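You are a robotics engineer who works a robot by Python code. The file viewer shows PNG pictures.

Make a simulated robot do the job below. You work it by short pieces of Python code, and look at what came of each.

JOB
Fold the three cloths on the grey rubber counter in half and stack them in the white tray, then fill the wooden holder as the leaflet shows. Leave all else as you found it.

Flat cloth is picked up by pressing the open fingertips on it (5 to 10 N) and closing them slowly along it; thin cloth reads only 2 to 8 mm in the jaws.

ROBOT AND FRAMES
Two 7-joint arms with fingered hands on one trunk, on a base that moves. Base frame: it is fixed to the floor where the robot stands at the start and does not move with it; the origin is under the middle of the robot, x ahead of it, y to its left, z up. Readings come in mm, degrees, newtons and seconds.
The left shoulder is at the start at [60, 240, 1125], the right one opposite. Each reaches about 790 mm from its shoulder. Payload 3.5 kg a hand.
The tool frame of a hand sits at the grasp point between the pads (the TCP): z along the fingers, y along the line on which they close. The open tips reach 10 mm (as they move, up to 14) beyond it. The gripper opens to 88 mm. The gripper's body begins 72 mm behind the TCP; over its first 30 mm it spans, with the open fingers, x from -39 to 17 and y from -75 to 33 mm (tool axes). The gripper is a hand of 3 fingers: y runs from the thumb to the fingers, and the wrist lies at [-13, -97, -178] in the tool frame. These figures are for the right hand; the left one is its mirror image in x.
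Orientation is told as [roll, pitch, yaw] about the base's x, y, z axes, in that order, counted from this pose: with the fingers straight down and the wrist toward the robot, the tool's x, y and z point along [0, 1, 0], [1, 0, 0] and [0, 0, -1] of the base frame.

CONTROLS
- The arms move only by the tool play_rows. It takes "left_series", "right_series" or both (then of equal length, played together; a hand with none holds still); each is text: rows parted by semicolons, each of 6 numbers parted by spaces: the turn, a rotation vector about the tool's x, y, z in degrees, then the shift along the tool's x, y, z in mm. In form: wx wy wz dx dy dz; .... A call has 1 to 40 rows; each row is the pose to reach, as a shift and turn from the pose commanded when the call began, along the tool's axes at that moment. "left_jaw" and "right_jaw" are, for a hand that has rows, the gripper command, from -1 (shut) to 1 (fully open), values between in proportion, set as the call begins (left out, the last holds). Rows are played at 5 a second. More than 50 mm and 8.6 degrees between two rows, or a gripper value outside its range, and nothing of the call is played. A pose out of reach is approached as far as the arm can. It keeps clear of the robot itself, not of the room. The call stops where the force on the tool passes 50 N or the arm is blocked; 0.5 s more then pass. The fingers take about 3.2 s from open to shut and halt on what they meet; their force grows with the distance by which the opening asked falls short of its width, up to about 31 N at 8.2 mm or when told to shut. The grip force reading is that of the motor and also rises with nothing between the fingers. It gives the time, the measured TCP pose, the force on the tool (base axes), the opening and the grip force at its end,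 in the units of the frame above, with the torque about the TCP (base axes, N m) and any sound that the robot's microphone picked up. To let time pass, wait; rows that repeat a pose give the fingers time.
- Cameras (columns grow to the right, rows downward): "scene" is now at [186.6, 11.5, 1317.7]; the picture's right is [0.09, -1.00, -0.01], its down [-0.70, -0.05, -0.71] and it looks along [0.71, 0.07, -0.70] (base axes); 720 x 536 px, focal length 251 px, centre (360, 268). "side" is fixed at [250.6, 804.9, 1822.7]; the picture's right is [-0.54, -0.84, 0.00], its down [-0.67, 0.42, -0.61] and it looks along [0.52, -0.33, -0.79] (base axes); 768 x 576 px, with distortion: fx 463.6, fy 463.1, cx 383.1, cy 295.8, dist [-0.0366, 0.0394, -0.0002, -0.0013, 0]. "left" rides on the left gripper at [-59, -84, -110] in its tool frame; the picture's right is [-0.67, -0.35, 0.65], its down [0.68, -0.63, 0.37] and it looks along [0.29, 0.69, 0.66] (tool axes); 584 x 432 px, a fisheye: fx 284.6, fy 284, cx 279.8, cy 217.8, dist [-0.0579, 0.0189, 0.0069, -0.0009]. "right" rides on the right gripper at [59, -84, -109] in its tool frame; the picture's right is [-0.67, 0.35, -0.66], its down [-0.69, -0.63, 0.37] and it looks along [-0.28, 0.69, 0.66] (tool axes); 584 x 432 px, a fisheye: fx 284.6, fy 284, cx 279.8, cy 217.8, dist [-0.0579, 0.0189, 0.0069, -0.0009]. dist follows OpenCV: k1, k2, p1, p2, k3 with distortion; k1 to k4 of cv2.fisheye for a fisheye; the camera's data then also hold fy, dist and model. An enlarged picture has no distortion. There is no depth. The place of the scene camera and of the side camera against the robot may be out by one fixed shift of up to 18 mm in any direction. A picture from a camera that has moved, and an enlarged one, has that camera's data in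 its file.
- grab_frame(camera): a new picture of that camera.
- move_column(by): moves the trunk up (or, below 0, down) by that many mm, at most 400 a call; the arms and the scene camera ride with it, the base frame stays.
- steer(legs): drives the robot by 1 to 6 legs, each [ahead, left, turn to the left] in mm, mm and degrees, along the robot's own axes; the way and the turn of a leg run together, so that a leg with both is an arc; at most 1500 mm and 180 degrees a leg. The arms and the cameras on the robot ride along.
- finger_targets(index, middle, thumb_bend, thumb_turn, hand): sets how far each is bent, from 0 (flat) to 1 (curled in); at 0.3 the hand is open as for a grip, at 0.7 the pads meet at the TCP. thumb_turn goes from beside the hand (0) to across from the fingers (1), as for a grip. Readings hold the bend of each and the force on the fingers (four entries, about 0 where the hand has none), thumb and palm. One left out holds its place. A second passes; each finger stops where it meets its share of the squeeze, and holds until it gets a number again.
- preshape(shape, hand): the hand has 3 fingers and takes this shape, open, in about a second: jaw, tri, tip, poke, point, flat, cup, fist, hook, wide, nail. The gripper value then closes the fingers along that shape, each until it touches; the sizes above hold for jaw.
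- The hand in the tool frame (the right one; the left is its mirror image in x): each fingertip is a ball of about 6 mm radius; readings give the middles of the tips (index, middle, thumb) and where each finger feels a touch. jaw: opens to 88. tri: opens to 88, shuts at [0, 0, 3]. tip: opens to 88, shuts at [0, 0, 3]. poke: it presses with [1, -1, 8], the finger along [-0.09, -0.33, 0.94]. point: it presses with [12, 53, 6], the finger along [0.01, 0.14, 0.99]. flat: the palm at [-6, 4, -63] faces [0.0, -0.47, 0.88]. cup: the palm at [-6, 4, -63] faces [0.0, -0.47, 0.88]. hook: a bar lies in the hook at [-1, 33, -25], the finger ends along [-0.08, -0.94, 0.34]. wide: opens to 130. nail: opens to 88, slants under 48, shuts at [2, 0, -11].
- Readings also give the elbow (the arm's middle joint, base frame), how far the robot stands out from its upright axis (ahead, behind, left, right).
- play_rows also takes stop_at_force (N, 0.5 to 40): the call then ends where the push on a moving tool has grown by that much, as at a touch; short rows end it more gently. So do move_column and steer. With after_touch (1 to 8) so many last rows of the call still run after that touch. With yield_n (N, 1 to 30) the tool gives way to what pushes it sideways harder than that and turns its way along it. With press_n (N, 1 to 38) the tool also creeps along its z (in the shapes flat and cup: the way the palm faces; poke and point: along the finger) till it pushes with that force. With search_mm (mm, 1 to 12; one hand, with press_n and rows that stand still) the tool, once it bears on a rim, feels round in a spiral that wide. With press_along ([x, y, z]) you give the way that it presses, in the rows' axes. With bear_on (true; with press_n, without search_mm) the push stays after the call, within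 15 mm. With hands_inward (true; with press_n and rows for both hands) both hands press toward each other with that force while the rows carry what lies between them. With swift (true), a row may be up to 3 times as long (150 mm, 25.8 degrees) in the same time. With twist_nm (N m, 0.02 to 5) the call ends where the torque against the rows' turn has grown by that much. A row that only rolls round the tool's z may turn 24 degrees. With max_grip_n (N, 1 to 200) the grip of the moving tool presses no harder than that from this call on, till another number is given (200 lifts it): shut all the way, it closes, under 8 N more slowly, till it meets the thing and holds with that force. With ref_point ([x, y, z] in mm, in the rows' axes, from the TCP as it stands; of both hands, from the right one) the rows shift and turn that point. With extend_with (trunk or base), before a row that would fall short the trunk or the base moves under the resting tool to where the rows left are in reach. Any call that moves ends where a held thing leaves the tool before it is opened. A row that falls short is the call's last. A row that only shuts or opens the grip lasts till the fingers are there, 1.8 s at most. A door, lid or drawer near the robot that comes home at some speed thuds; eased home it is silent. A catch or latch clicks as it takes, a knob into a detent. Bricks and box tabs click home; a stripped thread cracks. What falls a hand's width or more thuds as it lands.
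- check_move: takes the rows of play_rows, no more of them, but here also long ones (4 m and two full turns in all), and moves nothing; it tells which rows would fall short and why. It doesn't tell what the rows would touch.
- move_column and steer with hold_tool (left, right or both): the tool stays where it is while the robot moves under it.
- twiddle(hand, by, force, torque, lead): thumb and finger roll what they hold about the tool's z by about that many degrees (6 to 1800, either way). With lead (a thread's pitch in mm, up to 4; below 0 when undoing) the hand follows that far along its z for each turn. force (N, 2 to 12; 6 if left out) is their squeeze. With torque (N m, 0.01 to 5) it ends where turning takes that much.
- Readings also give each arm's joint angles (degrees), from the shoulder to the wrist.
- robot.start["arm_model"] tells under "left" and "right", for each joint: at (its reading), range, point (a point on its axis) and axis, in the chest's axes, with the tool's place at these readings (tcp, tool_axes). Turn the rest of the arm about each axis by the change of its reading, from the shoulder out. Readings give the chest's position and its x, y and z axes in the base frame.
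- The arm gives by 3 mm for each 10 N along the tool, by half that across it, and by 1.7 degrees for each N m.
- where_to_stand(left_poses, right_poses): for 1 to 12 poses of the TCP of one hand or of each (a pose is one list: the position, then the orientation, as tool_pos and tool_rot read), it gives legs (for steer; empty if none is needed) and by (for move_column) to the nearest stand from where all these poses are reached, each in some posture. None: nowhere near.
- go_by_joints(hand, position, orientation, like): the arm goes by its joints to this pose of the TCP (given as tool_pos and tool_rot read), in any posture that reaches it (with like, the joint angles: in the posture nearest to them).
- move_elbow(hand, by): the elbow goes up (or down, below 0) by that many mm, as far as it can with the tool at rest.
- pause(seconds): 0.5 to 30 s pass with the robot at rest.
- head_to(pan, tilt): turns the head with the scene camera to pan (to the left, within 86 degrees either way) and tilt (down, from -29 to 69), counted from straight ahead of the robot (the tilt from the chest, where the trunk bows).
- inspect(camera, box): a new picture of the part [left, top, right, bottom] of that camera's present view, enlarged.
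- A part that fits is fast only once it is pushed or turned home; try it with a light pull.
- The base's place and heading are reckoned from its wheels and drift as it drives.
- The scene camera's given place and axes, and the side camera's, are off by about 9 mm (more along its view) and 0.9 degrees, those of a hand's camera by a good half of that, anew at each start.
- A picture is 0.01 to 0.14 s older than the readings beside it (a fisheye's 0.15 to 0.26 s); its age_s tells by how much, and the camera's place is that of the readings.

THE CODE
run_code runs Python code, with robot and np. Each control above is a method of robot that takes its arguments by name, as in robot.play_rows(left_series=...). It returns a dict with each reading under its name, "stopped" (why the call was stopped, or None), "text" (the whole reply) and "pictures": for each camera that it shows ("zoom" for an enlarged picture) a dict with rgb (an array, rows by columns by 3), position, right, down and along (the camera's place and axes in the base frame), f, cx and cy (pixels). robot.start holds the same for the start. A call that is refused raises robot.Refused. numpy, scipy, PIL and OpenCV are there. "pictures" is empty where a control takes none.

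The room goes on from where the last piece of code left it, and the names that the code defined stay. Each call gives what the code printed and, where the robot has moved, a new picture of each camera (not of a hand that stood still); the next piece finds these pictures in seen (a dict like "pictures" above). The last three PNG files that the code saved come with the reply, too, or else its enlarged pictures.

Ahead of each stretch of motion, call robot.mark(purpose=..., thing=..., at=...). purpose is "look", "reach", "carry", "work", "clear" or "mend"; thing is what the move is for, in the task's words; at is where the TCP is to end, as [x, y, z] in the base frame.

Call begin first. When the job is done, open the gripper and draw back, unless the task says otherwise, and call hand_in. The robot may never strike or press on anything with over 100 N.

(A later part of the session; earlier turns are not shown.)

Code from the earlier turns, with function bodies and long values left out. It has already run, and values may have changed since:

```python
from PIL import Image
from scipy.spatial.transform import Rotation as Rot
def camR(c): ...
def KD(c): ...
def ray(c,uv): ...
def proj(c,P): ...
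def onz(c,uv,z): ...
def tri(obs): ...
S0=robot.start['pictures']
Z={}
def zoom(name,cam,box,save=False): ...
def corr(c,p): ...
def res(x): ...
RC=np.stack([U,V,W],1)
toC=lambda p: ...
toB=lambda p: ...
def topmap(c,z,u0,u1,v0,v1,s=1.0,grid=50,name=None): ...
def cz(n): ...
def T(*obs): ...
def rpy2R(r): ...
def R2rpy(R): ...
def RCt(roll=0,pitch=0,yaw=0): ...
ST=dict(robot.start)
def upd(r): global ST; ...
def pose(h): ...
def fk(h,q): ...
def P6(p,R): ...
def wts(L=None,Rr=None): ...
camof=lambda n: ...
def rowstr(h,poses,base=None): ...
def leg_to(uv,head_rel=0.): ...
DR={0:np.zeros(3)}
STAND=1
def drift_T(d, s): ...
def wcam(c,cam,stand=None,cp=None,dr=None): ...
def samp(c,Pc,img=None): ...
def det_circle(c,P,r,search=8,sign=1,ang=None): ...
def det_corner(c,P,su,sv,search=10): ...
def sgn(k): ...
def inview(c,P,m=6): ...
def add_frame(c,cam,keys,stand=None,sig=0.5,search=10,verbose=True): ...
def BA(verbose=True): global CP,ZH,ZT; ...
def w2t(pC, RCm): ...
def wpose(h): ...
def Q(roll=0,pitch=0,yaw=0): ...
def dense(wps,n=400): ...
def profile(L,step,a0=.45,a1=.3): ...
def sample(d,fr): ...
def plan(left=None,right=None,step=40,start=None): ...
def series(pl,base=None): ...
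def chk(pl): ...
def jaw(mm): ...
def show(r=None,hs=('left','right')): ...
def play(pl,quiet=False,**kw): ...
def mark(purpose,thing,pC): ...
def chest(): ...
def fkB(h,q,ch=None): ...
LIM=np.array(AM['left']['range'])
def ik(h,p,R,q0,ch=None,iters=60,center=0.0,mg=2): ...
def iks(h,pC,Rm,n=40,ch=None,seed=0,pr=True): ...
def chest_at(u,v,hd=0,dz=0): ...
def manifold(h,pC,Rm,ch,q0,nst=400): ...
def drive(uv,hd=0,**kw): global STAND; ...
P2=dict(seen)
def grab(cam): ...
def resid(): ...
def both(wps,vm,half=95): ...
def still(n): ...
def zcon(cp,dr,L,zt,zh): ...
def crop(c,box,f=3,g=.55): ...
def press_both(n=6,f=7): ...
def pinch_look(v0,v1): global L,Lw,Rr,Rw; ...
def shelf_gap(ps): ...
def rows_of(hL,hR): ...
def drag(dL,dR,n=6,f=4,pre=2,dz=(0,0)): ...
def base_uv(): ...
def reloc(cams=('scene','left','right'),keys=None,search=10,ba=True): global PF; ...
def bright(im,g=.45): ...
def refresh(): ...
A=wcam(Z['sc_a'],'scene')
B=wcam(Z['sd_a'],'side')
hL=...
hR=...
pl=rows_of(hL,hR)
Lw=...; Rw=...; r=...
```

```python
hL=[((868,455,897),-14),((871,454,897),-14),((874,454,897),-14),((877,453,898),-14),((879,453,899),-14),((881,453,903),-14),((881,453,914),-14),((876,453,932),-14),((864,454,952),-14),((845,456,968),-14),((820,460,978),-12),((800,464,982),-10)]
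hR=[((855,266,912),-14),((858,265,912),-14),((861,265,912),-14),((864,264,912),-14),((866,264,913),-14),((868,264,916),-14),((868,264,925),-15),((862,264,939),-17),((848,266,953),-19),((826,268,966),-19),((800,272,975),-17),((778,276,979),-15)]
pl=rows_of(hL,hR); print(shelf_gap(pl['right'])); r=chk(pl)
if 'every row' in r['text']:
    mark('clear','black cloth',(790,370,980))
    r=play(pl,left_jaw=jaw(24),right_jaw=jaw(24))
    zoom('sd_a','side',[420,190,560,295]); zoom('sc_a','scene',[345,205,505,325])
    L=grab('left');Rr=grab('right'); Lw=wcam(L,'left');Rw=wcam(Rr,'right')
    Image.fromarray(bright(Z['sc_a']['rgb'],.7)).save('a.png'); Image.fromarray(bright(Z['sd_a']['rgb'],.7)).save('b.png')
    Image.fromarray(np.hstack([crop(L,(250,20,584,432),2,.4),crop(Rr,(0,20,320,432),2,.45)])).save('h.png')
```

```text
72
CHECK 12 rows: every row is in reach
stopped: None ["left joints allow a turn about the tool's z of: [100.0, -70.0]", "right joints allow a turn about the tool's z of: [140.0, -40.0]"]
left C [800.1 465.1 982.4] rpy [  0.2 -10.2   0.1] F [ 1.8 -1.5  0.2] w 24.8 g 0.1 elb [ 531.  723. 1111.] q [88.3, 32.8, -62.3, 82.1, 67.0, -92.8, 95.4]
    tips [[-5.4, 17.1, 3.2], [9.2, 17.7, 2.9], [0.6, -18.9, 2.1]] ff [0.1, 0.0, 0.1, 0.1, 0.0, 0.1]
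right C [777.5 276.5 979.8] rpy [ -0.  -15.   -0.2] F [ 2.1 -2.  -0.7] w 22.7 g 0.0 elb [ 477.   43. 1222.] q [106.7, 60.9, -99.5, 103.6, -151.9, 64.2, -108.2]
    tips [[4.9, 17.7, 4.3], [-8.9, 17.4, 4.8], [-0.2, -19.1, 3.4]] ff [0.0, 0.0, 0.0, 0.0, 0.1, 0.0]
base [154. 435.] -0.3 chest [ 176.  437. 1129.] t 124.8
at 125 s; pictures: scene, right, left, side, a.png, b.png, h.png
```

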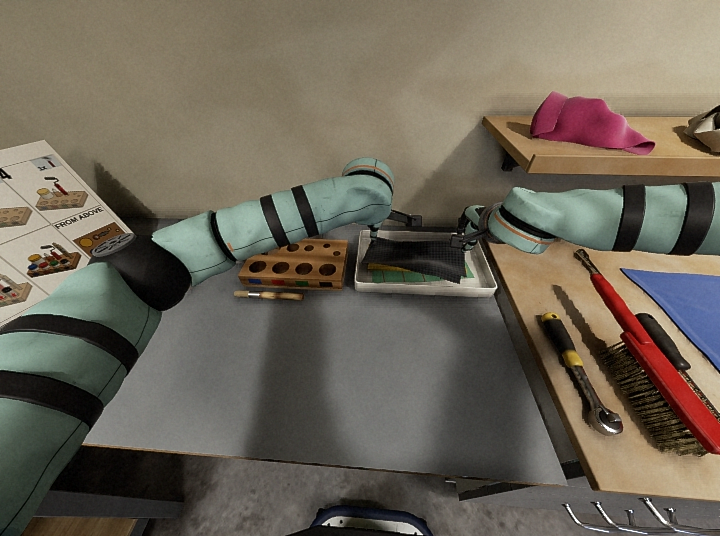

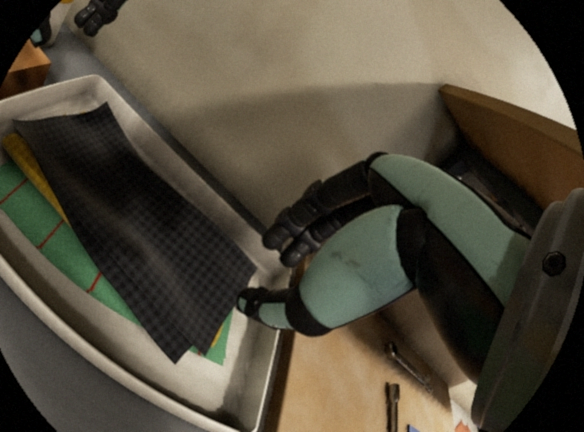

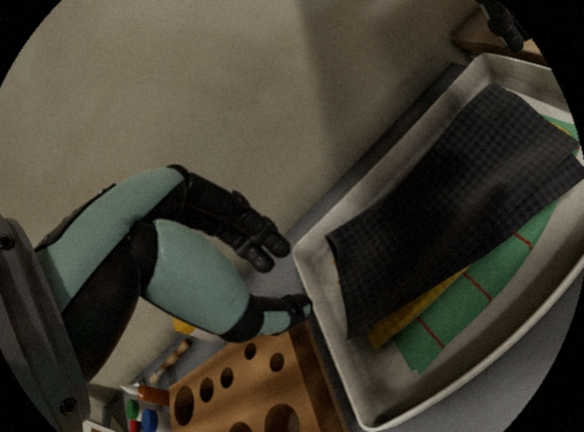

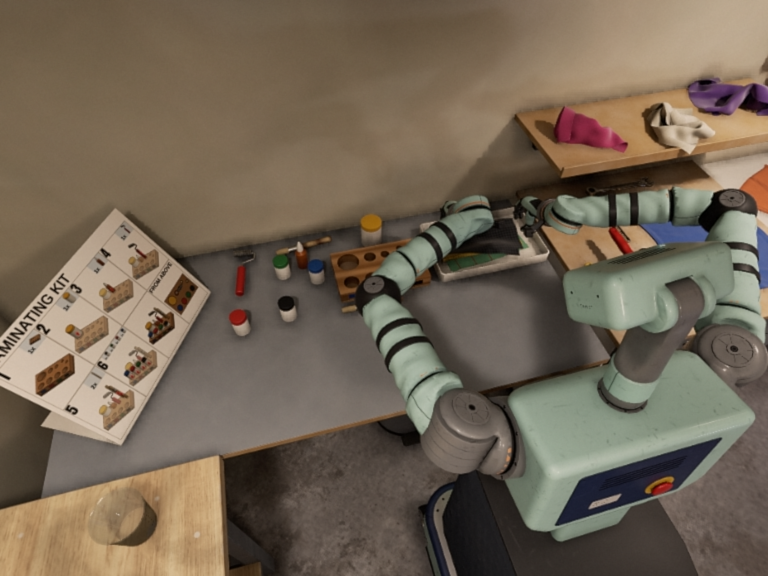

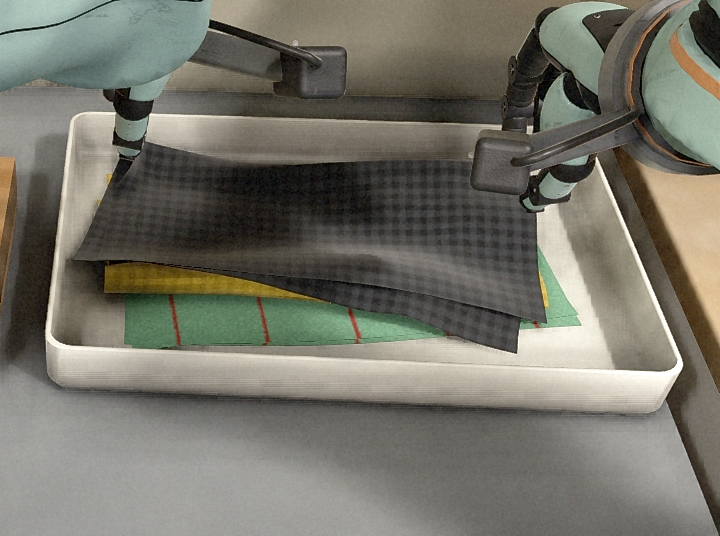

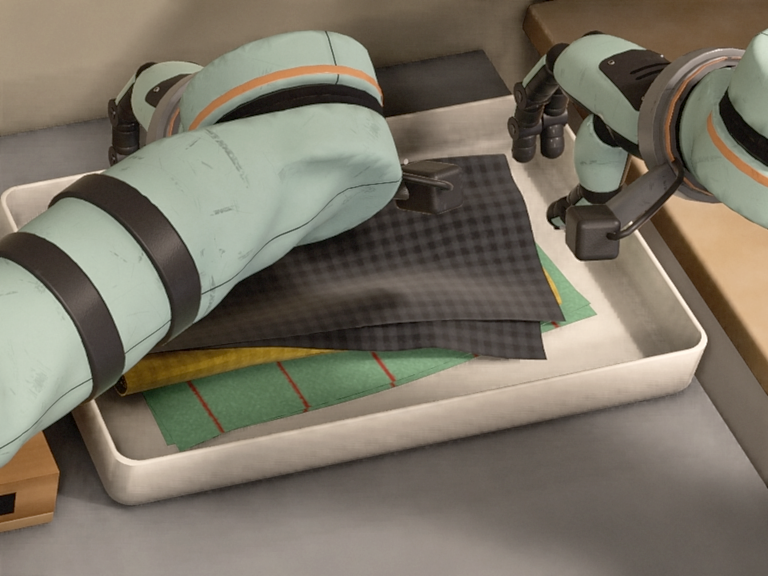

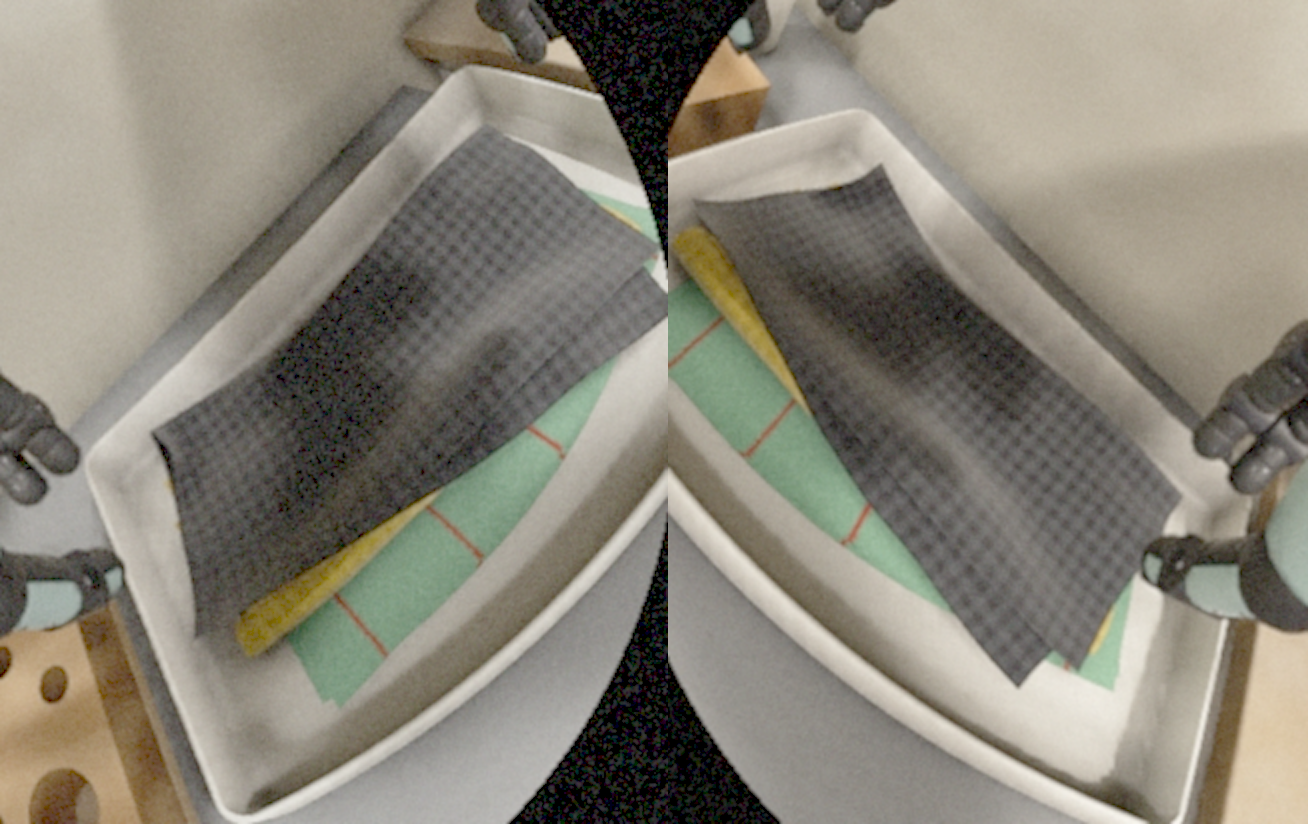

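```python
A=wcam(Z['sc_a'],'scene'); B=wcam(Z['sd_a'],'side')
for nm,ob in [('bot-right',[(A,(517,353)),(B,(545,359)),(Rw,(175,364))]),('top-right',[(A,(545,323)),(B,(564,322)),(Rw,(206,355))]),('left',[(A,(73,260)),(Lw,(347,339)),(Rw,(12,121))]),('fold-left',[(A,(147,141)),(Lw,(325,236)),(Rw,(107,102))]),('fold-right',[(Lw,(494,82)),(Rw,(257,268)),(B,(505,155))])]:
    P,e=tri(ob); print(nm,toC(P).round(0),e)
im=np.hstack([topmap(c,888,700,940,185,525,1.9,25) for c in (Lw,Rw)]); Image.fromarray(bright(im,.55)).save('m.png')
```

```text
bot-right [748. 265. 876.] [1.3, 4.3, 3.0]
top-right [768. 247. 878.] [0.7, 3.8, 3.1]
left [796. 498. 879.] [2.7, 0.6, 3.3]
fold-left [886. 463. 898.] [2.2, 4.0, 2.5]
fold-right [877. 234. 890.] [2.9, 2.2, 5.1]
at 125 s; pictures: m.png
```

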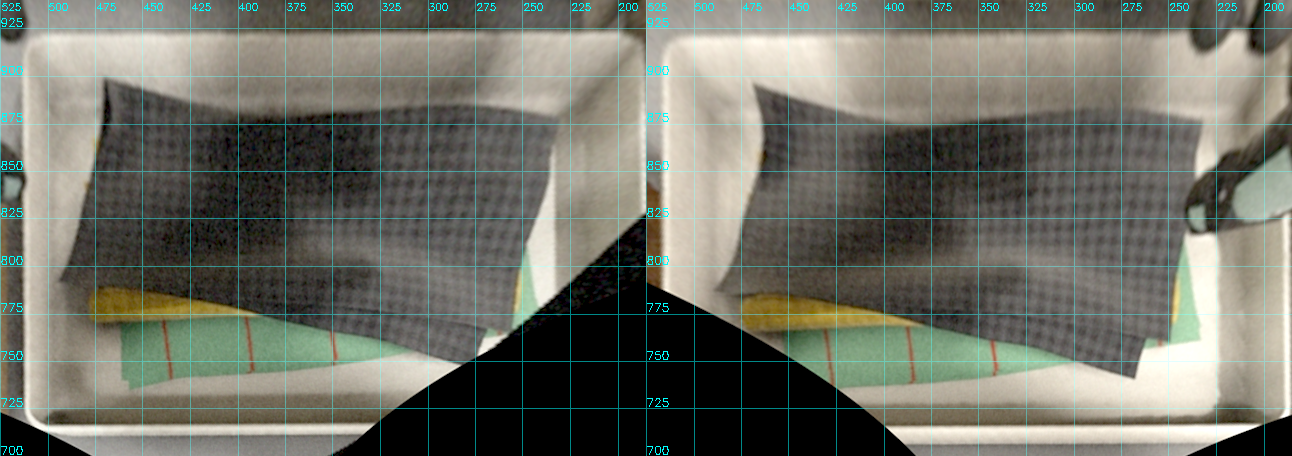

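```python
im=np.vstack([np.hstack([crop(S0['right'],(0,300,160,432),4,.4),crop(S0['left'],(424,260,584,392),4,.4)]),np.hstack([crop(S0['scene'],(290,480,450,536),4,.4),crop(P2['scene'],(290,480,450,536),4,.4)])])
Image.fromarray(im).save('a.png')
Image.fromarray(np.hstack([crop(S0['side'],(530,380,768,576),3,.5),crop(seen['side'],(400,380,638,576),3,.5)])).save('b.png')
```

```text
at 125 s; pictures: a.png, b.png
```

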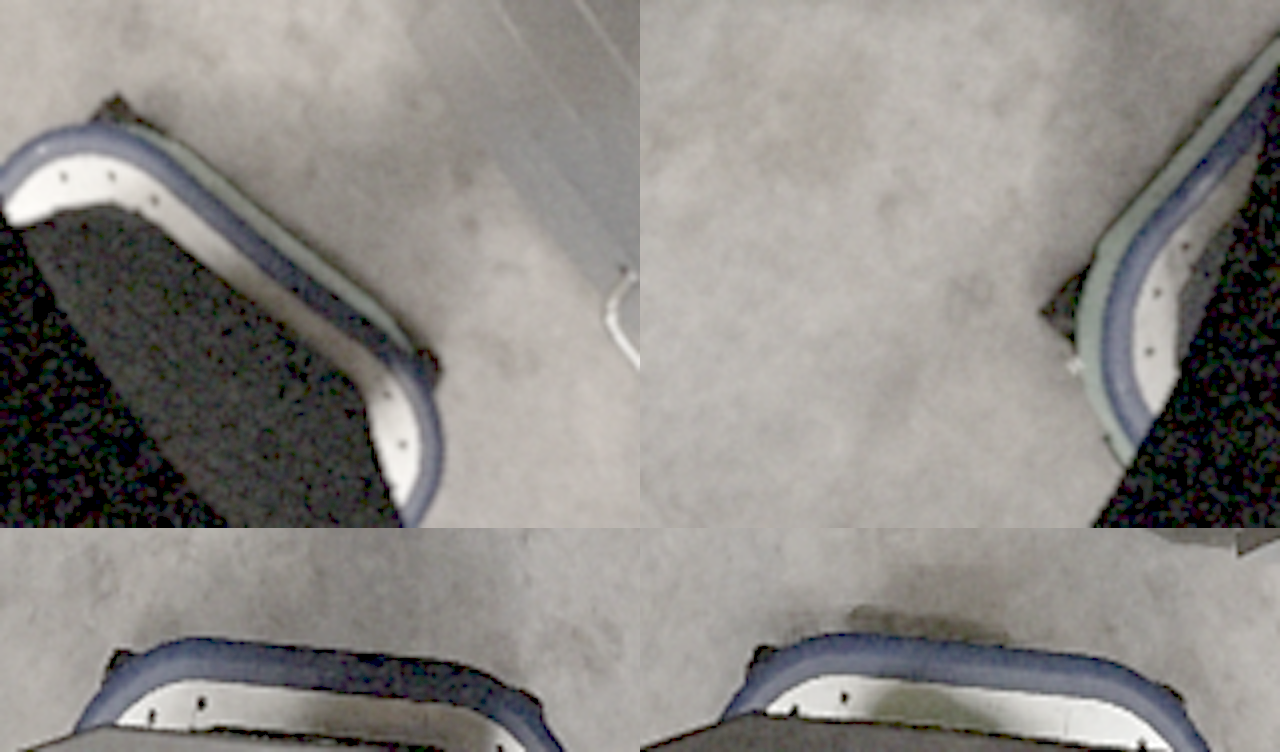

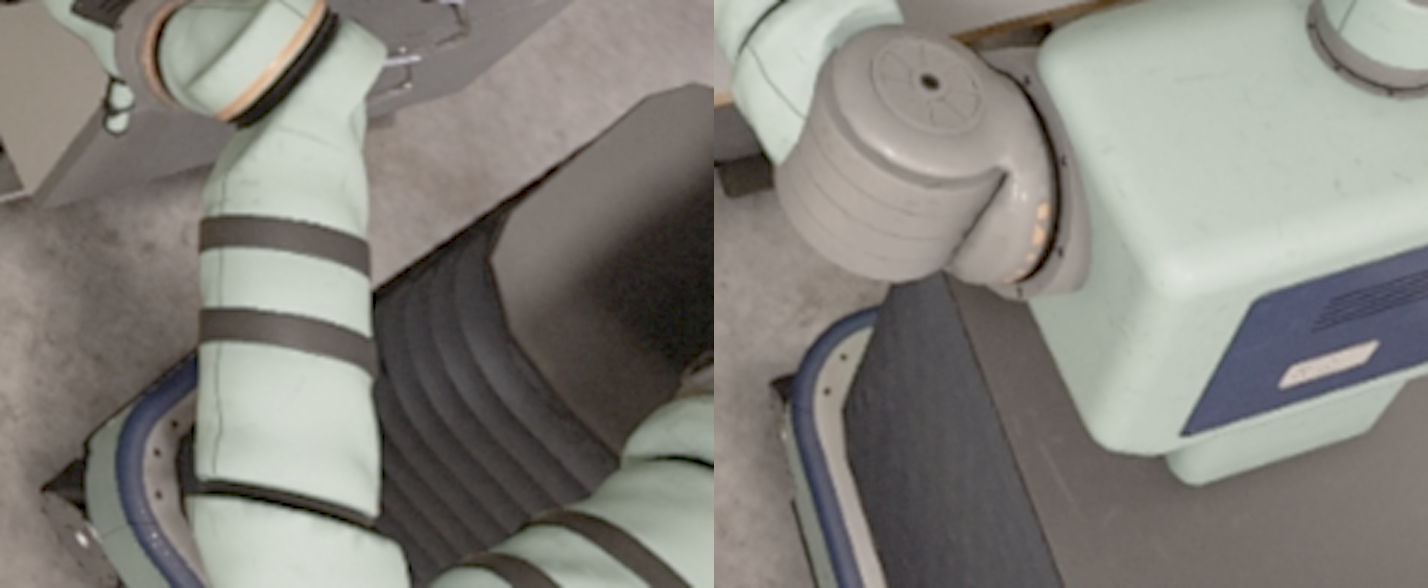

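```python
R0w=wcam(S0['right'],'right',0); sdw=wcam(S0['side'],'side'); scw=wcam(S0['scene'],'scene',0)
print('front-left',tri([(R0w,(118/4,300+204/4)),(sdw,(530+506/3,380+207/3)),(scw,(290+105/4,480+(727-528)/4))]))
print('front-right',tri([(R0w,(352/4,300+378/4)),(sdw,(530+640/3,380+98/3))]))
for z in (650,700,750,800,850): print(z,onz(sdw,(530+506/3,380+207/3),z).round(0),onz(sdw,(530+640/3,380+98/3),z).round(0),onz(sdw,(530+492/3,380+262/3),z).round(0),onz(sdw,(530+510/3,380+335/3),z).round(0),'| R',onz(R0w,(118/4,300+204/4),z).round(0),onz(R0w,(352/4,300+378/4),z).round(0))
s=wcam(seen['side'],'side')
for z in (1150,1200,1230): print('chest',z,[toC(onz(s,p,z)).round(0) for p in ((510,397),(557,470),(755,422))])
```

```text
front-left (array([212.65,  71.09, 843.53]), [56.4, 26.9, 34.4])
front-right (array([238.96,  -5.42, 930.54]), [47.0, 47.0])
650 [175. -91. 650.] [ 174. -279.  650.] [152. -40. 650.] [108.  -1. 650.] | R [236.  78. 650.] [241. -39. 650.]
700 [178. -52. 700.] [ 178. -233.  700.] [156.  -4. 700.] [114.  33. 700.] | R [245.  74. 700.] [249. -32. 700.]
750 [181. -14. 750.] [ 181. -186.  750.] [161.  33. 750.] [120.  68. 750.] | R [253.  69. 750.] [257. -25. 750.]
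800 [185.  25. 800.] [ 184. -140.  800.] [165.  69. 800.] [127. 102. 800.] | R [262.  65. 800.] [265. -17. 800.]
850 [188.  63. 850.] [187. -93. 850.] [169. 105. 850.] [133. 137. 850.] | R [270.  60. 850.] [273. -10. 850.]
chest 1150 [array([ 255.,  578., 1150.]), array([ 132.,  558., 1150.]), array([ 124.,  233., 1150.])]
chest 1200 [array([ 235.,  598., 1200.]), array([ 122.,  580., 1200.]), array([ 114.,  278., 1200.])]
chest 1230 [array([ 223.,  610., 1230.]), array([ 116.,  593., 1230.]), array([ 109.,  306., 1230.])]
at 125 s; pictures: none, as the robot has not moved
```

```python
def rz(a): return Rot.from_euler('z',a,degrees=True).as_matrix()
def rx(a): return Rot.from_euler('x',a,degrees=True).as_matrix()
def ry(a): return Rot.from_euler('y',a,degrees=True).as_matrix()
def sim(h,wps,q0,ch,pr=True,names=None):
    q=np.array(q0,float); p,R,_,_=fkB(h,q,ch); Rd,t=drift_T(DR[STAND],STAND); cur=(toC(Rd@p+t),RC.T@Rd@R); out=[]
    for i,w in enumerate(wps):
        d=dense([cur,w]); ps=sample(d,np.linspace(0,1,int(d[0][-1]/30)+2)[1:]); worst=0; mm=99; el=9999
        for P_,R_ in ps:
            q,e,a,pts=ik(h,*w2t(P_,R_),q,ch,iters=22,center=.03); worst=max(worst,e+a*3); mm=min(mm,np.minimum(q-LIM[:,0],LIM[:,1]-q).min()); el=min(el,pts[3][2])
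        cur=w; out.append((worst,mm))
        if pr: print('%-10s'%(names[i] if names else i),'err %.0f'%worst,'mg %.0f'%mm,q.round(0),'elb',toC(pts[3]).round(0),'minz %.0f'%el)
    return out
# roller: handle axis a (end->head)
aR=np.degrees(np.arctan2(1018.5-1029.5,902.4-812.7)); print(aR)
R_rpick=rz(aR)@ry(10)@Q(0,0,90)          # leaning with the wrist toward the head
R_rplace=rz(-28)@ry(-90)@ry(10)@Q(0,0,90)
aB=np.degrees(np.arctan2(953.7-937.5,920-762.4)); print(aB)
R_b2pick=rz(aB)@rx(-10)@Q(0,-6,0)
R_bplace=lambda psi: rz(psi-90)@rx(90)@rx(-10)@Q(0,-6,0)
print(R_rpick,R_rplace,R_b2pick,R_bplace(50),sep='\n')
seq=[('yjar',(919,649,930),Q(0,0,-25)),('yhole',(826,736,975),Q(0,0,-20)),('bottle',(878,853,912),Q(0,0,-5)),('bhole',(830,676,955),Q(0,0,-25)),
 ('mid',(820,900,980),Q(0,0,40)),('roller',(880,1021,873),R_rpick),('up',(850,1000,1020),R_rpick),('rplace',(830,634,985),R_rplace),('rin',(830,634,948),R_rplace),('back',(740,680,1000),R_rplace),
 ('mid',(760,830,1050),Q(0,0,30)),('b2',(943,865,871),R_b2pick),('up',(880,865,1060),R_b2pick),('mid',(700,700,1080),R_bplace(50)),('b2place',(842,589,1010),R_bplace(50)),('b2in',(842,589,973),R_bplace(50)),
 ('back',(740,520,1010),R_bplace(50)),('b1',(692,725,871),rx(-10)@Q()),('up',(660,700,1010),rx(-10)@Q()),('b1place',(813,559,1010),R_bplace(40)),('back',(700,520,1010),R_bplace(40)),('mid',(660,700,1020),Q(0,0,-10)),('blue',(817,822,914),Q(0,0,-30)),('black hole',(755,573,920),Q(0,0,-55)),('red',(704,1029,914),Q(0,0,0))]
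for st in [(178,700,-22),(178,760,-22)]:
    print(st); sim('left',[(np.array(p,float),R) for _,p,R in seq],ST['left_joint angles'],chest_at(*st),names=[s[0] for s in seq])
```

```text
-6.991331681843622
5.868928012586348
[[-0.98  0.12 -0.17]
 [ 0.12  0.99  0.02]
 [ 0.17 -0.   -0.98]]
[[-0.15  0.47  0.87]
 [ 0.08  0.88 -0.46]
 [-0.98  0.   -0.17]]
[[-0.1   0.99  0.12]
 [ 0.98  0.12 -0.16]
 [-0.17  0.1  -0.98]]
[[ 0.11  0.7   0.71]
 [ 0.13 -0.72  0.68]
 [ 0.98  0.02 -0.17]]
(178, 700, -22)
yjar       err 0 mg 56 [ 80.  44. -56.  58.  80. -70.  47.] elb [ 635.  897. 1097.] minz 1097
yhole      err 0 mg 45 [ 72.  70. -54.  99.  85. -82.  73.] elb [ 603. 1027. 1130.] minz 1100
bottle     err 0 mg 46 [ 62.  76. -54.  89.  78. -70.  71.] elb [ 579. 1065. 1114.] minz 1114
bhole      err 0 mg 51 [ 75.  60. -56.  92.  82. -81.  70.] elb [ 622.  980. 1111.] minz 1110
mid        err 0 mg 37 [  78.   84.  -67.  103.   97. -111.  135.] elb [ 571. 1073. 1177.] minz 1116
roller     err 0 mg 28 [  78.   62.  -81.   44.  105. -114.  140.] elb [ 621.  983. 1115.] minz 1115
up         err 0 mg 17 [ 100.   74.  -95.   63.  128. -134.  155.] elb [ 600. 1013. 1215.] minz 1131
rplace     err 157 mg 2 [ 39.  10. -20. 100. -22. -91. 166.] elb [492. 846. 878.] minz 878
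rin        err 0 mg 8 [ 34.   4. -16.  96. -33. -80. 164.] elb [461. 835. 863.] minz 863
back       err 0 mg 14 [ 21.  -5. -16. 123. -34. -83. 144.] elb [381. 828. 837.] minz 837
mid        err 0 mg 11 [  69.   -7.   37.  114.    3. -150.   58.] elb [537. 721. 986.] minz 839
b2         err 0 mg 17 [ 51.  18.  35.  72.  25. -86.  31.] elb [562. 875. 935.] minz 928
up         err 0 mg 33 [  69.   14.   44.   94.   31. -131.   42.] elb [ 597.  814. 1005.] minz 938
mid        err 0 mg 15 [  44.    8.  -26.  129.   -5. -127.   -5.] elb [503. 821. 892.] minz 892
b2place    err 0 mg 21 [ 59.   9. -29.  81. -12. -98.  10.] elb [551. 785. 952.] minz 896
b2in       err 0 mg 32 [ 57.   9. -32.  78. -14. -96.  14.] elb [545. 792. 941.] minz 941
back       err 0 mg 18 [  58.   -5.  -34.   81.  -17. -112.   15.] elb [500. 728. 940.] minz 937
b1         err 0 mg 11 [  26.  -11.   11.  126.   29. -125.   56.] elb [394. 801. 848.] minz 848
up         err 53 mg 2 [  55.  -21.   22.  134.   30. -162.   65.] elb [454. 696. 935.] minz 858
b1place    err 18 mg 2 [  64.   20.  -46.   89.    7. -104.   21.] elb [584. 817. 980.] minz 912
back       err 0 mg 27 [  58.    4.  -47.   97.    0. -121.   22.] elb [528. 766. 938.] minz 938
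mid        err 65 mg 2 [  59.  -21.   23.  131.   25. -162.   50.] elb [463. 688. 950.] minz 906
blue       err 27 mg 2 [  49.    6.   39.  101.   53. -133.   17.] elb [529. 829. 911.] minz 911
black hole err 0 mg 24 [  53.    2.    5.   92.   57. -121.   25.] elb [523. 782. 924.] minz 907
red        err 0 mg 18 [  -2.   47.   36.  123.   81. -113.   57.] elb [ 389. 1121.  933.] minz 883
(178, 760, -22)
yjar       err 0 mg 42 [ 85.  33. -57.  44.  78. -69.  46.] elb [ 631.  892. 1102.] minz 1102
yhole      err 0 mg 50 [ 77.  60. -56.  94.  83. -87.  78.] elb [ 624. 1037. 1121.] minz 1101
bottle     err 0 mg 51 [ 66.  68. -55.  87.  76. -77.  78.] elb [ 601. 1088. 1102.] minz 1102
bhole      err 0 mg 55 [ 79.  50. -58.  84.  79. -84.  73.] elb [ 633.  985. 1106.] minz 1102
mid        err 0 mg 28 [  86.   76.  -73.  100.  100. -117.  144.] elb [ 598. 1091. 1178.] minz 1110
roller     err 0 mg 21 [  83.   56.  -89.   44.  112. -116.  146.] elb [ 631. 1010. 1123.] minz 1123
up         err 0 mg 12 [ 108.   67. -106.   62.  135. -133.  160.] elb [ 612. 1033. 1231.] minz 1140
rplace     err 199 mg 2 [ 45.   2. -20.  88. -29. -90. 168.] elb [491. 854. 893.] minz 893
rin        err 0 mg 4 [ 41.  -3. -17.  85. -39. -81. 168.] elb [465. 846. 881.] minz 881
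back       err 0 mg 9 [ 26. -10. -19. 113. -41. -85. 150.] elb [388. 850. 851.] minz 851
mid        err 0 mg 10 [  70.  -12.   32.  109.   -0. -149.   66.] elb [519. 759. 989.] minz 852
b2         err 0 mg 13 [ 52.  16.  26.  70.  22. -85.  40.] elb [562. 920. 938.] minz 930
up         err 0 mg 34 [  68.   11.   36.   93.   30. -129.   49.] elb [ 589.  857. 1000.] minz 939
mid        err 0 mg 26 [  51.    4.  -31.  117.   -5. -129.    2.] elb [512. 846. 912.] minz 912
b2place    err 0 mg 27 [ 69.   4. -34.  64. -10. -98.  19.] elb [554. 799. 991.] minz 918
b2in       err 0 mg 27 [ 67.   4. -37.  60. -12. -96.  23.] elb [548. 801. 981.] minz 981
back       err 0 mg 13 [  71.  -10.  -37.   61.  -12. -112.   26.] elb [503. 744. 989.] minz 980
b1         err 0 mg 12 [  29.  -10.    1.  120.   24. -124.   66.] elb [406. 855. 853.] minz 853
up         err 28 mg 2 [  52.  -21.    9.  125.   33. -162.   80.] elb [444. 758. 928.] minz 863
b1place    err 4 mg 2 [  75.   14.  -54.   74.   11. -103.   29.] elb [ 584.  824. 1019.] minz 926
back       err 0 mg 23 [  69.   -0.  -52.   80.    8. -122.   32.] elb [533. 780. 982.] minz 982
mid        err 47 mg 2 [  57.  -21.   12.  122.   28. -162.   65.] elb [455. 749. 942.] minz 930
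blue       err 10 mg 2 [  45.   12.   22.   99.   56. -126.   30.] elb [530. 915. 906.] minz 904
black hole err 0 mg 29 [  59.    6.   -8.   81.   57. -108.   31.] elb [550. 841. 952.] minz 907
red        err 0 mg 15 [   1.   53.   25.  128.   79. -113.   72.] elb [ 412. 1188.  952.] minz 900
at 125 s; pictures: none, as the robot has not moved
```

```python
def trace(h,pC,Rm,ch,n=24,zmin=940,pr=True):
    p,R=w2t(np.array(pC,float),Rm); res=[]
    for i in range(n):
        rng=np.random.default_rng(i); q,e,a,pts=ik(h,p,R,rng.uniform(LIM[:,0],LIM[:,1])*.85,ch,iters=45,mg=4)
        if e<1 and a<.5: res.append((q,toC(pts[3]),np.minimum(q-LIM[:,0],LIM[:,1]-q).min()))
    res=[r for r in res if r[1][2]>zmin]
    for fam in (-1,1):
        rs=sorted([r for r in res if np.sign(r[0][5])==fam],key=lambda x:-x[2])[:2]
        for q,el,m in rs: print('    fam',fam,q.round(0),'elbow',el.round(0),'margin',round(m))
    return res
for st in [(178,700,-22),(178,620,-30)]:
    ch=chest_at(*st); print(st)
    print('  pick'); trace('left',(880,1021,873),R_rpick,ch,40)
    for psi in (0,-20,-40):
        print('  place',psi); trace('left',(830,634,950),rz(psi)@ry(-80)@Q(0,0,90),ch,50)
```

```text
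(178, 700, -22)
  pick
    fam -1 [ 81.  19.  89.  44. -72. -95.  88.] elbow [ 621.  828. 1060.] margin 42
    fam -1 [  77.   20.   79.   44.  -60. -101.   90.] elbow [ 619.  836. 1046.] margin 42
    fam 1 [  89.   21.  112.   44.   31.   84. -141.] elbow [ 627.  821. 1095.] margin 31
    fam 1 [  91.   60. -117.   44. -117.   99. -107.] elbow [ 628.  962. 1152.] margin 30
  place 0
    fam -1 [  57.   11.  -39.   72.    8. -140. -140.] elbow [547. 799. 940.] margin 24
    fam -1 [  57.   12.  -40.   72.   11. -142. -138.] elbow [551. 800. 943.] margin 22
    fam 1 [ 57.  12. -40.  72.  80. 141. -68.] elbow [549. 800. 942.] margin 23
    fam 1 [ 66.  20. -57.  72.  86. 159. -72.] elbow [584. 812. 983.] margin 5
  place -20
    fam -1 [  68.   36.  -71.   92.   39. -135. -125.] elbow [ 613.  884. 1019.] margin 29
    fam -1 [  86.   38.  -96.   92.   61. -136. -105.] elbow [ 634.  858. 1097.] margin 28
    fam 1 [ 53.  27. -49.  92. 105. 124. -56.] elbow [571. 881. 946.] margin 40
    fam 1 [ 58.  31. -56.  92. 108. 129. -53.] elbow [587. 885. 969.] margin 35
  place -40
    fam -1 [  91.   49. -106.  103.   36. -108. -117.] elbow [ 637.  907. 1134.] margin 41
    fam -1 [  59.   47.  -64.  103.   14. -102. -150.] elbow [ 601.  954. 1008.] margin 22
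    fam 1 [ 45.  37. -44. 103. 125.  93. -45.] elbow [560. 947. 940.] margin 39
    fam 1 [ 46.  38. -46. 103. 125.  94. -44.] elbow [564. 949. 946.] margin 39
(178, 620, -30)
  pick
    fam -1 [ 70.  33.  88.  49. -62. -92.  74.] elbow [ 645.  775. 1039.] margin 47
    fam -1 [ 74.  33.  94.  49. -70. -88.  72.] elbow [ 649.  769. 1050.] margin 47
    fam 1 [  87.   79. -122.   49. -110.   87. -107.] elbow [ 631.  914. 1168.] margin 25
    fam 1 [  84.   36.  116.   49.   38.   74. -150.] elbow [ 658.  761. 1095.] margin 22
  place 0
    fam -1 [  95.   49. -112.   99.  108. -160.  -63.] elbow [ 661.  756. 1152.] margin 4
    fam -1 [  95.   49. -112.   99.  108. -160.  -63.] elbow [ 661.  756. 1152.] margin 4
    fam 1 [ 114.   35. -143.   98. -159.  121.   22.] elbow [ 631.  670. 1221.] margin 4
    fam 1 [ 114.   35. -142.   98. -160.  122.   21.] elbow [ 633.  673. 1219.] margin 4
  place -20
    fam -1 [  40.   52.  -45.  112.   23. -131. -139.] elbow [594. 886. 971.] margin 32
    fam -1 [  58.   61.  -69.  113.   45. -141. -115.] elbow [ 632.  879. 1045.] margin 23
    fam 1 [ 41.  52. -46. 112. 108. 132. -54.] elbow [596. 886. 975.] margin 32
    fam 1 [ 45.  55. -52. 113. 110. 134. -52.] elbow [607. 887. 992.] margin 30
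  place -40
    fam -1 [  91.   72. -119.  120.   30. -109. -107.] elbow [ 646.  875. 1171.] margin 24
    fam -1 [  48.   73.  -64.  120.   15. -102. -138.] elbow [ 609.  941. 1064.] margin 24
    fam 1 [ 28.  60. -35. 119. 129.  92. -36.] elbow [564. 949. 979.] margin 25
    fam 1 [ 29.  61. -37. 119. 129.  93. -35.] elbow [567. 950. 985.] margin 25
at 125 s; pictures: none, as the robot has not moved
```

```python
def chest_guess(u,v,hd,dz):
    cp,cR=chest_at(u,v,hd,dz); k=min(dz/246,1)*9.3
    Rb=Rot.from_rotvec(-cR[:,1]*np.radians(k)).as_matrix(); hip=cp-cR[:,2]*200
    return hip+Rb@(cp-hip)-[0,0,3*k/9.3], Rb@cR
def ikh(h,p,R,q0,ch,iters=25,zmin=1020):
    q=np.array(q0,float); mid=LIM.mean(1); half=(LIM[:,1]-LIM[:,0])/2
    for it in range(iters):
        pp,RR,pts,axs=fkB(h,q,ch); e=np.r_[(p-pp)/300,Rot.from_matrix(R@RR.T).as_rotvec()]
        J=np.vstack([np.cross(axs,pp-pts).T/300,axs.T]); Ji=J.T@np.linalg.inv(J@J.T+2e-4*np.eye(6)); dq=Ji@e
        if it<iters-6:
            g=-.06*((q-mid)/half)**11; gz=np.zeros(7); gz[:3]=np.cross(axs[:3],pts[3]-pts[:3])[:,2]/300
            g+=gz*.03*np.clip((zmin-pts[3][2])/60,0,1); dq+=(np.eye(7)-Ji@J)@g
        dq*=min(1,.3/max(abs(dq).max(),1e-9)); q=np.clip(q+np.degrees(dq),LIM[:,0]+2,LIM[:,1]-2)
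    pp,RR,pts,axs=fkB(h,q,ch); return q,float(np.linalg.norm(p-pp)),float(np.degrees(Rot.from_matrix(R@RR.T).magnitude())),pts
def sim(h,seq,q0,ch):
    q=np.array(q0,float); p,R,_,_=fkB(h,q,ch); Rd,t=drift_T(DR[STAND],STAND); cur=(toC(Rd@p+t),RC.T@Rd@R)
    for nm,P,Rm in seq:
        w=(np.array(P,float),Rm); d=dense([cur,w]); ps=sample(d,np.linspace(0,1,int(d[0][-1]/35)+2)[1:]); worst=0; mm=99; el=9999
        for P_,R_ in ps:
            q,e,a,pts=ikh(h,*w2t(P_,R_),q,ch); worst=max(worst,e+a*3); mm=min(mm,np.minimum(q-LIM[:,0],LIM[:,1]-q).min()); el=min(el,pts[3][2])
        cur=w; print('%-10s'%nm,'err %.0f'%worst,'mg %.0f'%mm,q.round(0),'elb',toC(pts[3]).round(0),'minz %.0f'%el)
for st in [(180,730,-32,120)]:
    print(st); sim('left',seq,ST['left_joint angles'],chest_guess(*st))
for v in (300,600,900):
    c=wcam(Z['sd3'],'side',0); x=np.arange(380,420,.5); G=np.stack([x,x*0+v,x*0+861.5],-1); pr=samp(c,G); d=np.linalg.norm(np.gradient(pr,axis=0),axis=1)
    rb=pr[:,0]-pr[:,2]; print(v,x[np.argmin(np.gradient(rb))])
```

```text
(180, 730, -32, 120)
yjar       err 0 mg 51 [ 65.  46. -63.  53.  72. -53.  49.] elb [ 643.  894. 1174.] minz 1174
yhole      err 0 mg 45 [ 55.  73. -62.  99.  67. -66.  81.] elb [ 622. 1029. 1221.] minz 1184
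bottle     err 0 mg 47 [ 46.  76. -62.  86.  61. -53.  82.] elb [ 605. 1058. 1207.] minz 1207
bhole      err 0 mg 53 [ 59.  63. -63.  90.  65. -65.  76.] elb [ 636.  981. 1196.] minz 1196
mid        err 0 mg 30 [  50.   84.  -61.  103.   81. -100.  142.] elb [ 598. 1075. 1248.] minz 1200
roller     err 0 mg 26 [  54.   56.  -65.   32.   90. -102.  135.] elb [ 631.  962. 1159.] minz 1159
up         err 0 mg 11 [  66.   80.  -74.   70.  115. -126.  161.] elb [ 621. 1037. 1266.] minz 1179
rplace     err 117 mg 2 [ 22.  -8.   2.  86. -61. -59. 167.] elb [409. 806. 972.] minz 968
rin        err 7 mg 2 [ 23. -16.  13.  79. -80. -47. 170.] elb [388. 779. 979.] minz 975
back       err 0 mg 5 [  2. -17.  -4. 109. -64. -54. 156.] elb [306. 827. 961.] minz 961
mid        err 0 mg 8 [  39.   -5.   32.  119.    9. -138.   66.] elb [ 486.  780. 1013.] minz 953
b2         err 0 mg 22 [ 31.  26.  24.  63.  26. -62.  37.] elb [ 547.  931. 1026.] minz 993
up         err 0 mg 44 [  35.   23.   34.  100.   42. -114.   52.] elb [ 554.  908. 1031.] minz 1018
mid        err 0 mg 21 [  30.   26.  -40.  123.    1. -133.   29.] elb [ 526.  912. 1008.] minz 1006
b2place    err 0 mg 29 [  52.   20.  -47.   69.   -4. -102.   38.] elb [ 574.  812. 1072.] minz 1015
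b2in       err 0 mg 41 [ 52.  18. -50.  62.  -6. -98.  42.] elb [ 566.  805. 1066.] minz 1066
back       err 0 mg 27 [  51.    4.  -47.   68.   -8. -115.   41.] elb [ 521.  754. 1053.] minz 1053
b1         err 0 mg 27 [  7.  27. -14. 116.  31. -96.  89.] elb [444. 998. 980.] minz 966
up         err 0 mg 11 [  21.   28.  -13.  133.   65. -145.  119.] elb [ 507.  954. 1000.] minz 985
b1place    err 0 mg 14 [  71.   30.  -85.   78.   28. -110.   63.] elb [ 623.  807. 1159.] minz 1013
back       err 0 mg 30 [  63.   18.  -76.   85.   30. -134.   67.] elb [ 582.  774. 1106.] minz 1106
mid        err 0 mg 13 [  23.  -10.    6.  131.   29. -141.   60.] elb [406. 797. 975.] minz 973
blue       err 0 mg 15 [ 16.  29.  16.  96.  57. -92.  23.] elb [ 495.  984. 1000.] minz 966
black hole err 0 mg 43 [ 36.  20. -12.  86.  54. -87.  24.] elb [ 541.  873. 1022.] minz 1001
red        err 0 mg 23 [-25.  41.  28. 119.  57. -80.  50.] elb [ 350. 1144. 1056.] minz 1005
300 399.0
600 396.0
900 393.5
at 125 s; pictures: none, as the robot has not moved
```

```python
R_rplace=rz(-22)@ry(-80)@Q(0,0,90)
seqA=[s for s in seq[:6]]+[('up',(800,930,1060),rz(-20)@ry(-15)@Q(0,0,90))]
seqB=[('rin',(830,634,950),R_rplace),('back',(760,665,990),R_rplace),('b',(720,720,1060),rz(-40)@ry(-60)@Q(0,0,90))]
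for st in [(180,715,-26,0),(180,715,-28,70)]:
    ch=chest_guess(*st); print(st); sim('left',seqA,ST['left_joint angles'],ch)
    q,e,a,pts=ikh('left',*w2t(np.array([810,645,1040.]),R_rplace),[75,38,-80,92,45,-135,-118],ch,60); print('pre',q.round(0),e,a,toC(pts[3]).round(0))
    sim('left',seqB,q,ch)
    q,e,a,pts=ikh('left',*w2t(np.array([880,865,1000.]),R_b2pick),[65,65,-55,85,78,-75,70],ch,60); print('pre',q.round(0),e,a,toC(pts[3]).round(0))
    sim('left',seq[11:],q,ch)
```

```text
(180, 715, -26, 0)
yjar       err 0 mg 59 [ 78.  50. -56.  63.  80. -71.  52.] elb [ 649.  911. 1099.] minz 1099
yhole      err 0 mg 42 [ 71.  75. -54. 102.  85. -82.  77.] elb [ 616. 1034. 1138.] minz 1105
bottle     err 0 mg 42 [ 59.  82. -54.  93.  78. -69.  76.] elb [ 590. 1075. 1128.] minz 1128
bhole      err 0 mg 47 [ 73.  65. -56.  96.  82. -81.  74.] elb [ 636.  987. 1117.] minz 1117
mid        err 0 mg 33 [  74.   89.  -64.  106.   98. -113.  139.] elb [ 582. 1081. 1181.] minz 1122
roller     err 0 mg 24 [  75.   69.  -80.   53.  107. -116.  145.] elb [ 629. 1006. 1123.] minz 1123
up         err 16 mg 2 [ 121.   96. -109.  111.  112. -118.  170.] elb [ 549. 1086. 1258.] minz 1149
pre [  66.   43.  -56.  109.   50. -153. -127.] 2.5421149729252077e-13 2.7552411970238144e-14 [ 632.  905. 1029.]
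rin        err 0 mg 17 [  65.   40.  -69.   96.   39. -137. -124.] elb [ 626.  892. 1014.] minz 1014
back       err 0 mg 8 [  49.   37.  -50.  116.   35. -156. -131.] elb [588. 921. 951.] minz 951
b          err 5 mg 2 [  58.   65.  -41.  142.   84. -156. -136.] elb [ 617. 1016. 1072.] minz 953
pre [ 59.  90. -47. 100.  80. -72.  91.] 2.7847474288855413e-13 1.3155553932485708e-14 [ 569. 1098. 1162.]
b2         err 0 mg 47 [ 54.  73. -51.  77.  65. -55.  81.] elb [ 600. 1054. 1085.] minz 1085
up         err 0 mg 46 [ 66.  91. -45.  98.  89. -80.  88.] elb [ 569. 1095. 1180.] minz 1103
mid        err 0 mg 12 [ 132.   46. -121.  132.  100. -140.  115.] elb [ 594.  839. 1321.] minz 1176
b2place    err 0 mg 19 [ 108.   33. -111.   84.   65. -112.   76.] elb [ 629.  783. 1197.] minz 1197
b2in       err 0 mg 37 [ 103.   31. -110.   81.   62. -112.   78.] elb [ 631.  779. 1167.] minz 1167
back       err 0 mg 30 [ 109.   19. -104.   84.   83. -134.   90.] elb [ 598.  719. 1184.] minz 1168
b1         err 0 mg 13 [ 83.  77. -93. 131.  61. -83. 143.] elb [ 619. 1028. 1162.] minz 1162
up         err 0 mg 6 [102.  80. -83. 138.  93. -98. 143.] elb [ 607. 1022. 1232.] minz 1175
b1place    err 0 mg 9 [ 107.   34. -108.   92.   58. -110.   75.] elb [ 631.  789. 1195.] minz 1195
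back       err 0 mg 27 [ 111.   22. -104.   98.   82. -137.   95.] elb [ 603.  730. 1198.] minz 1190
mid        err 0 mg 9 [115.  78. -94. 135.  97. -94. 129.] elb [ 603. 1006. 1264.] minz 1215
blue       err 0 mg 11 [ 88.  92. -95. 106.  82. -41.  54.] elb [ 575. 1083. 1201.] minz 1201
black hole err 0 mg 37 [ 95.  59. -90.  96.  85. -49.  53.] elb [ 649.  926. 1175.] minz 1175
red        err 0 mg 12 [ 75. 129. -99. 129.  62. -38.  81.] elb [ 411. 1165. 1252.] minz 1181
(180, 715, -28, 70)
yjar       err 0 mg 56 [ 70.  47. -60.  58.  75. -60.  50.] elb [ 642.  901. 1142.] minz 1142
yhole      err 0 mg 43 [ 62.  74. -59. 101.  75. -72.  77.] elb [ 614. 1032. 1186.] minz 1150
bottle     err 0 mg 45 [ 52.  78. -59.  89.  68. -59.  77.] elb [ 593. 1064. 1173.] minz 1173
bhole      err 0 mg 50 [ 65.  63. -60.  93.  72. -71.  74.] elb [ 631.  984. 1162.] minz 1162
mid        err 0 mg 33 [  60.   86.  -62.  105.   87. -105.  139.] elb [ 585. 1076. 1220.] minz 1166
roller     err 0 mg 26 [  62.   61.  -70.   41.   96. -108.  139.] elb [ 628.  980. 1141.] minz 1141
up         err 26 mg 2 [  91.   96.  -90.  113.  102. -113.  170.] elb [ 561. 1088. 1292.] minz 1168
pre [  63.   44.  -69.  103.   49. -147. -117.] 2.7847474288855413e-13 2.039309003796443e-14 [ 629.  904. 1101.]
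rin        err 0 mg 23 [  64.   37.  -81.   86.   38. -130. -115.] elb [ 620.  873. 1080.] minz 1080
back       err 0 mg 13 [  47.   39.  -62.  109.   35. -151. -119.] elb [ 588.  926. 1027.] minz 1027
b          err 0 mg 4 [  47.   64.  -49.  140.   60. -141. -144.] elb [ 600. 1027. 1113.] minz 1032
pre [ 49.  87. -50.  99.  69. -63.  94.] 2.2737367544323206e-13 2.172822588532334e-14 [ 570. 1095. 1210.]
b2         err 0 mg 50 [ 48.  67. -54.  69.  57. -46.  81.] elb [ 600. 1035. 1124.] minz 1124
up         err 0 mg 45 [ 55.  91. -48.  99.  79. -69.  91.] elb [ 567. 1096. 1234.] minz 1143
mid        err 0 mg 14 [ 121.   39. -127.  128.   98. -143.  127.] elb [ 607.  798. 1348.] minz 1208
b2place    err 0 mg 22 [  97.   29. -113.   77.   60. -110.   80.] elb [ 625.  768. 1219.] minz 1219
b2in       err 0 mg 35 [  92.   26. -112.   72.   55. -109.   80.] elb [ 622.  765. 1186.] minz 1186
back       err 0 mg 30 [  94.   17. -102.   77.   72. -134.   90.] elb [ 596.  717. 1189.] minz 1186
b1         err 0 mg 20 [ 64.  71. -86. 124.  49. -81. 142.] elb [ 616. 1023. 1172.] minz 1172
up         err 0 mg 7 [  77.   76.  -73.  137.   80. -101.  146.] elb [ 619. 1020. 1232.] minz 1183
b1place    err 0 mg 10 [  94.   31. -107.   85.   50. -110.   77.] elb [ 630.  781. 1209.] minz 1209
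back       err 0 mg 23 [  91.   21.  -99.   92.   68. -141.   93.] elb [ 608.  739. 1179.] minz 1179
mid        err 0 mg 9 [ 95.  76. -91. 135.  83. -95. 134.] elb [ 621.  998. 1283.] minz 1187
blue       err 0 mg 11 [ 74.  87. -93. 101.  67. -34.  61.] elb [ 589. 1069. 1240.] minz 1240
black hole err 0 mg 41 [ 83.  55. -90.  92.  75. -43.  54.] elb [ 649.  915. 1205.] minz 1205
red        err 0 mg 17 [ 53. 118. -95. 124.  31. -32. 110.] elb [ 465. 1150. 1311.] minz 1209
at 125 s; pictures: none, as the robot has not moved
```

```python
from PIL import Image
cs=grab('scene'); cd=grab('side')
Image.fromarray(cs['rgb']).resize((1440,1072),Image.LANCZOS).save('scene.png')
Image.fromarray(cd['rgb']).resize((1536,1152),Image.LANCZOS).save('side.png')
print(ST.keys())
show()
print(base_uv(), STAND)
```

```text
dict_keys(['stopped', 'text', 'time', 'left_tool_pos', 'left_tool_rot', 'left_wrist_force', 'left_ft_torque', 'left_width', 'left_grip_force', 'left_shape', 'left_bend', 'left_finger forces', 'left_fingertips', 'left_joint angles', 'left_elbow', 'right_tool_pos', 'right_tool_rot', 'right_wrist_force', 'right_ft_torque', 'right_width', 'right_grip_force', 'right_shape', 'right_bend', 'right_finger forces', 'right_fingertips', 'right_joint angles', 'right_elbow', 'trunk travel left (down, up)', 'robot x, y, heading', 'stands out', 'chest position', 'chest axes', 'head pan, tilt', 'pictures', 'arm_model', "left joints allow a turn about the tool's z of", "right joints allow a turn about the tool's z of", 'left_mean force', 'right_mean force', 'stopped in row 1 (right hand)', 'stopped in row 3 (left hand)'])
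left C [800.1 465.1 982.4] rpy [  0.2 -10.2   0.1] F [ 1.8 -1.5  0.2] w 24.8 g 0.1 elb [ 531.  723. 1111.] q [88.3, 32.8, -62.3, 82.1, 67.0, -92.8, 95.4]
    tips [[-5.4, 17.1, 3.2], [9.2, 17.7, 2.9], [0.6, -18.9, 2.1]] ff [0.1, 0.0, 0.1, 0.1, 0.0, 0.1]
right C [777.5 276.5 979.8] rpy [ -0.  -15.   -0.2] F [ 2.1 -2.  -0.7] w 22.7 g 0.0 elb [ 477.   43. 1222.] q [106.7, 60.9, -99.5, 103.6, -151.9, 64.2, -108.2]
    tips [[4.9, 17.7, 4.3], [-8.9, 17.4, 4.8], [-0.2, -19.1, 3.4]] ff [0.0, 0.0, 0.0, 0.0, 0.1, 0.0]
base [154. 435.] -0.3 chest [ 176.  437. 1129.] t 124.8
(array([149.24, 434.77]), np.float64(-0.026301238104848412)) 4
at 125 s; pictures: scene.png, side.png
```

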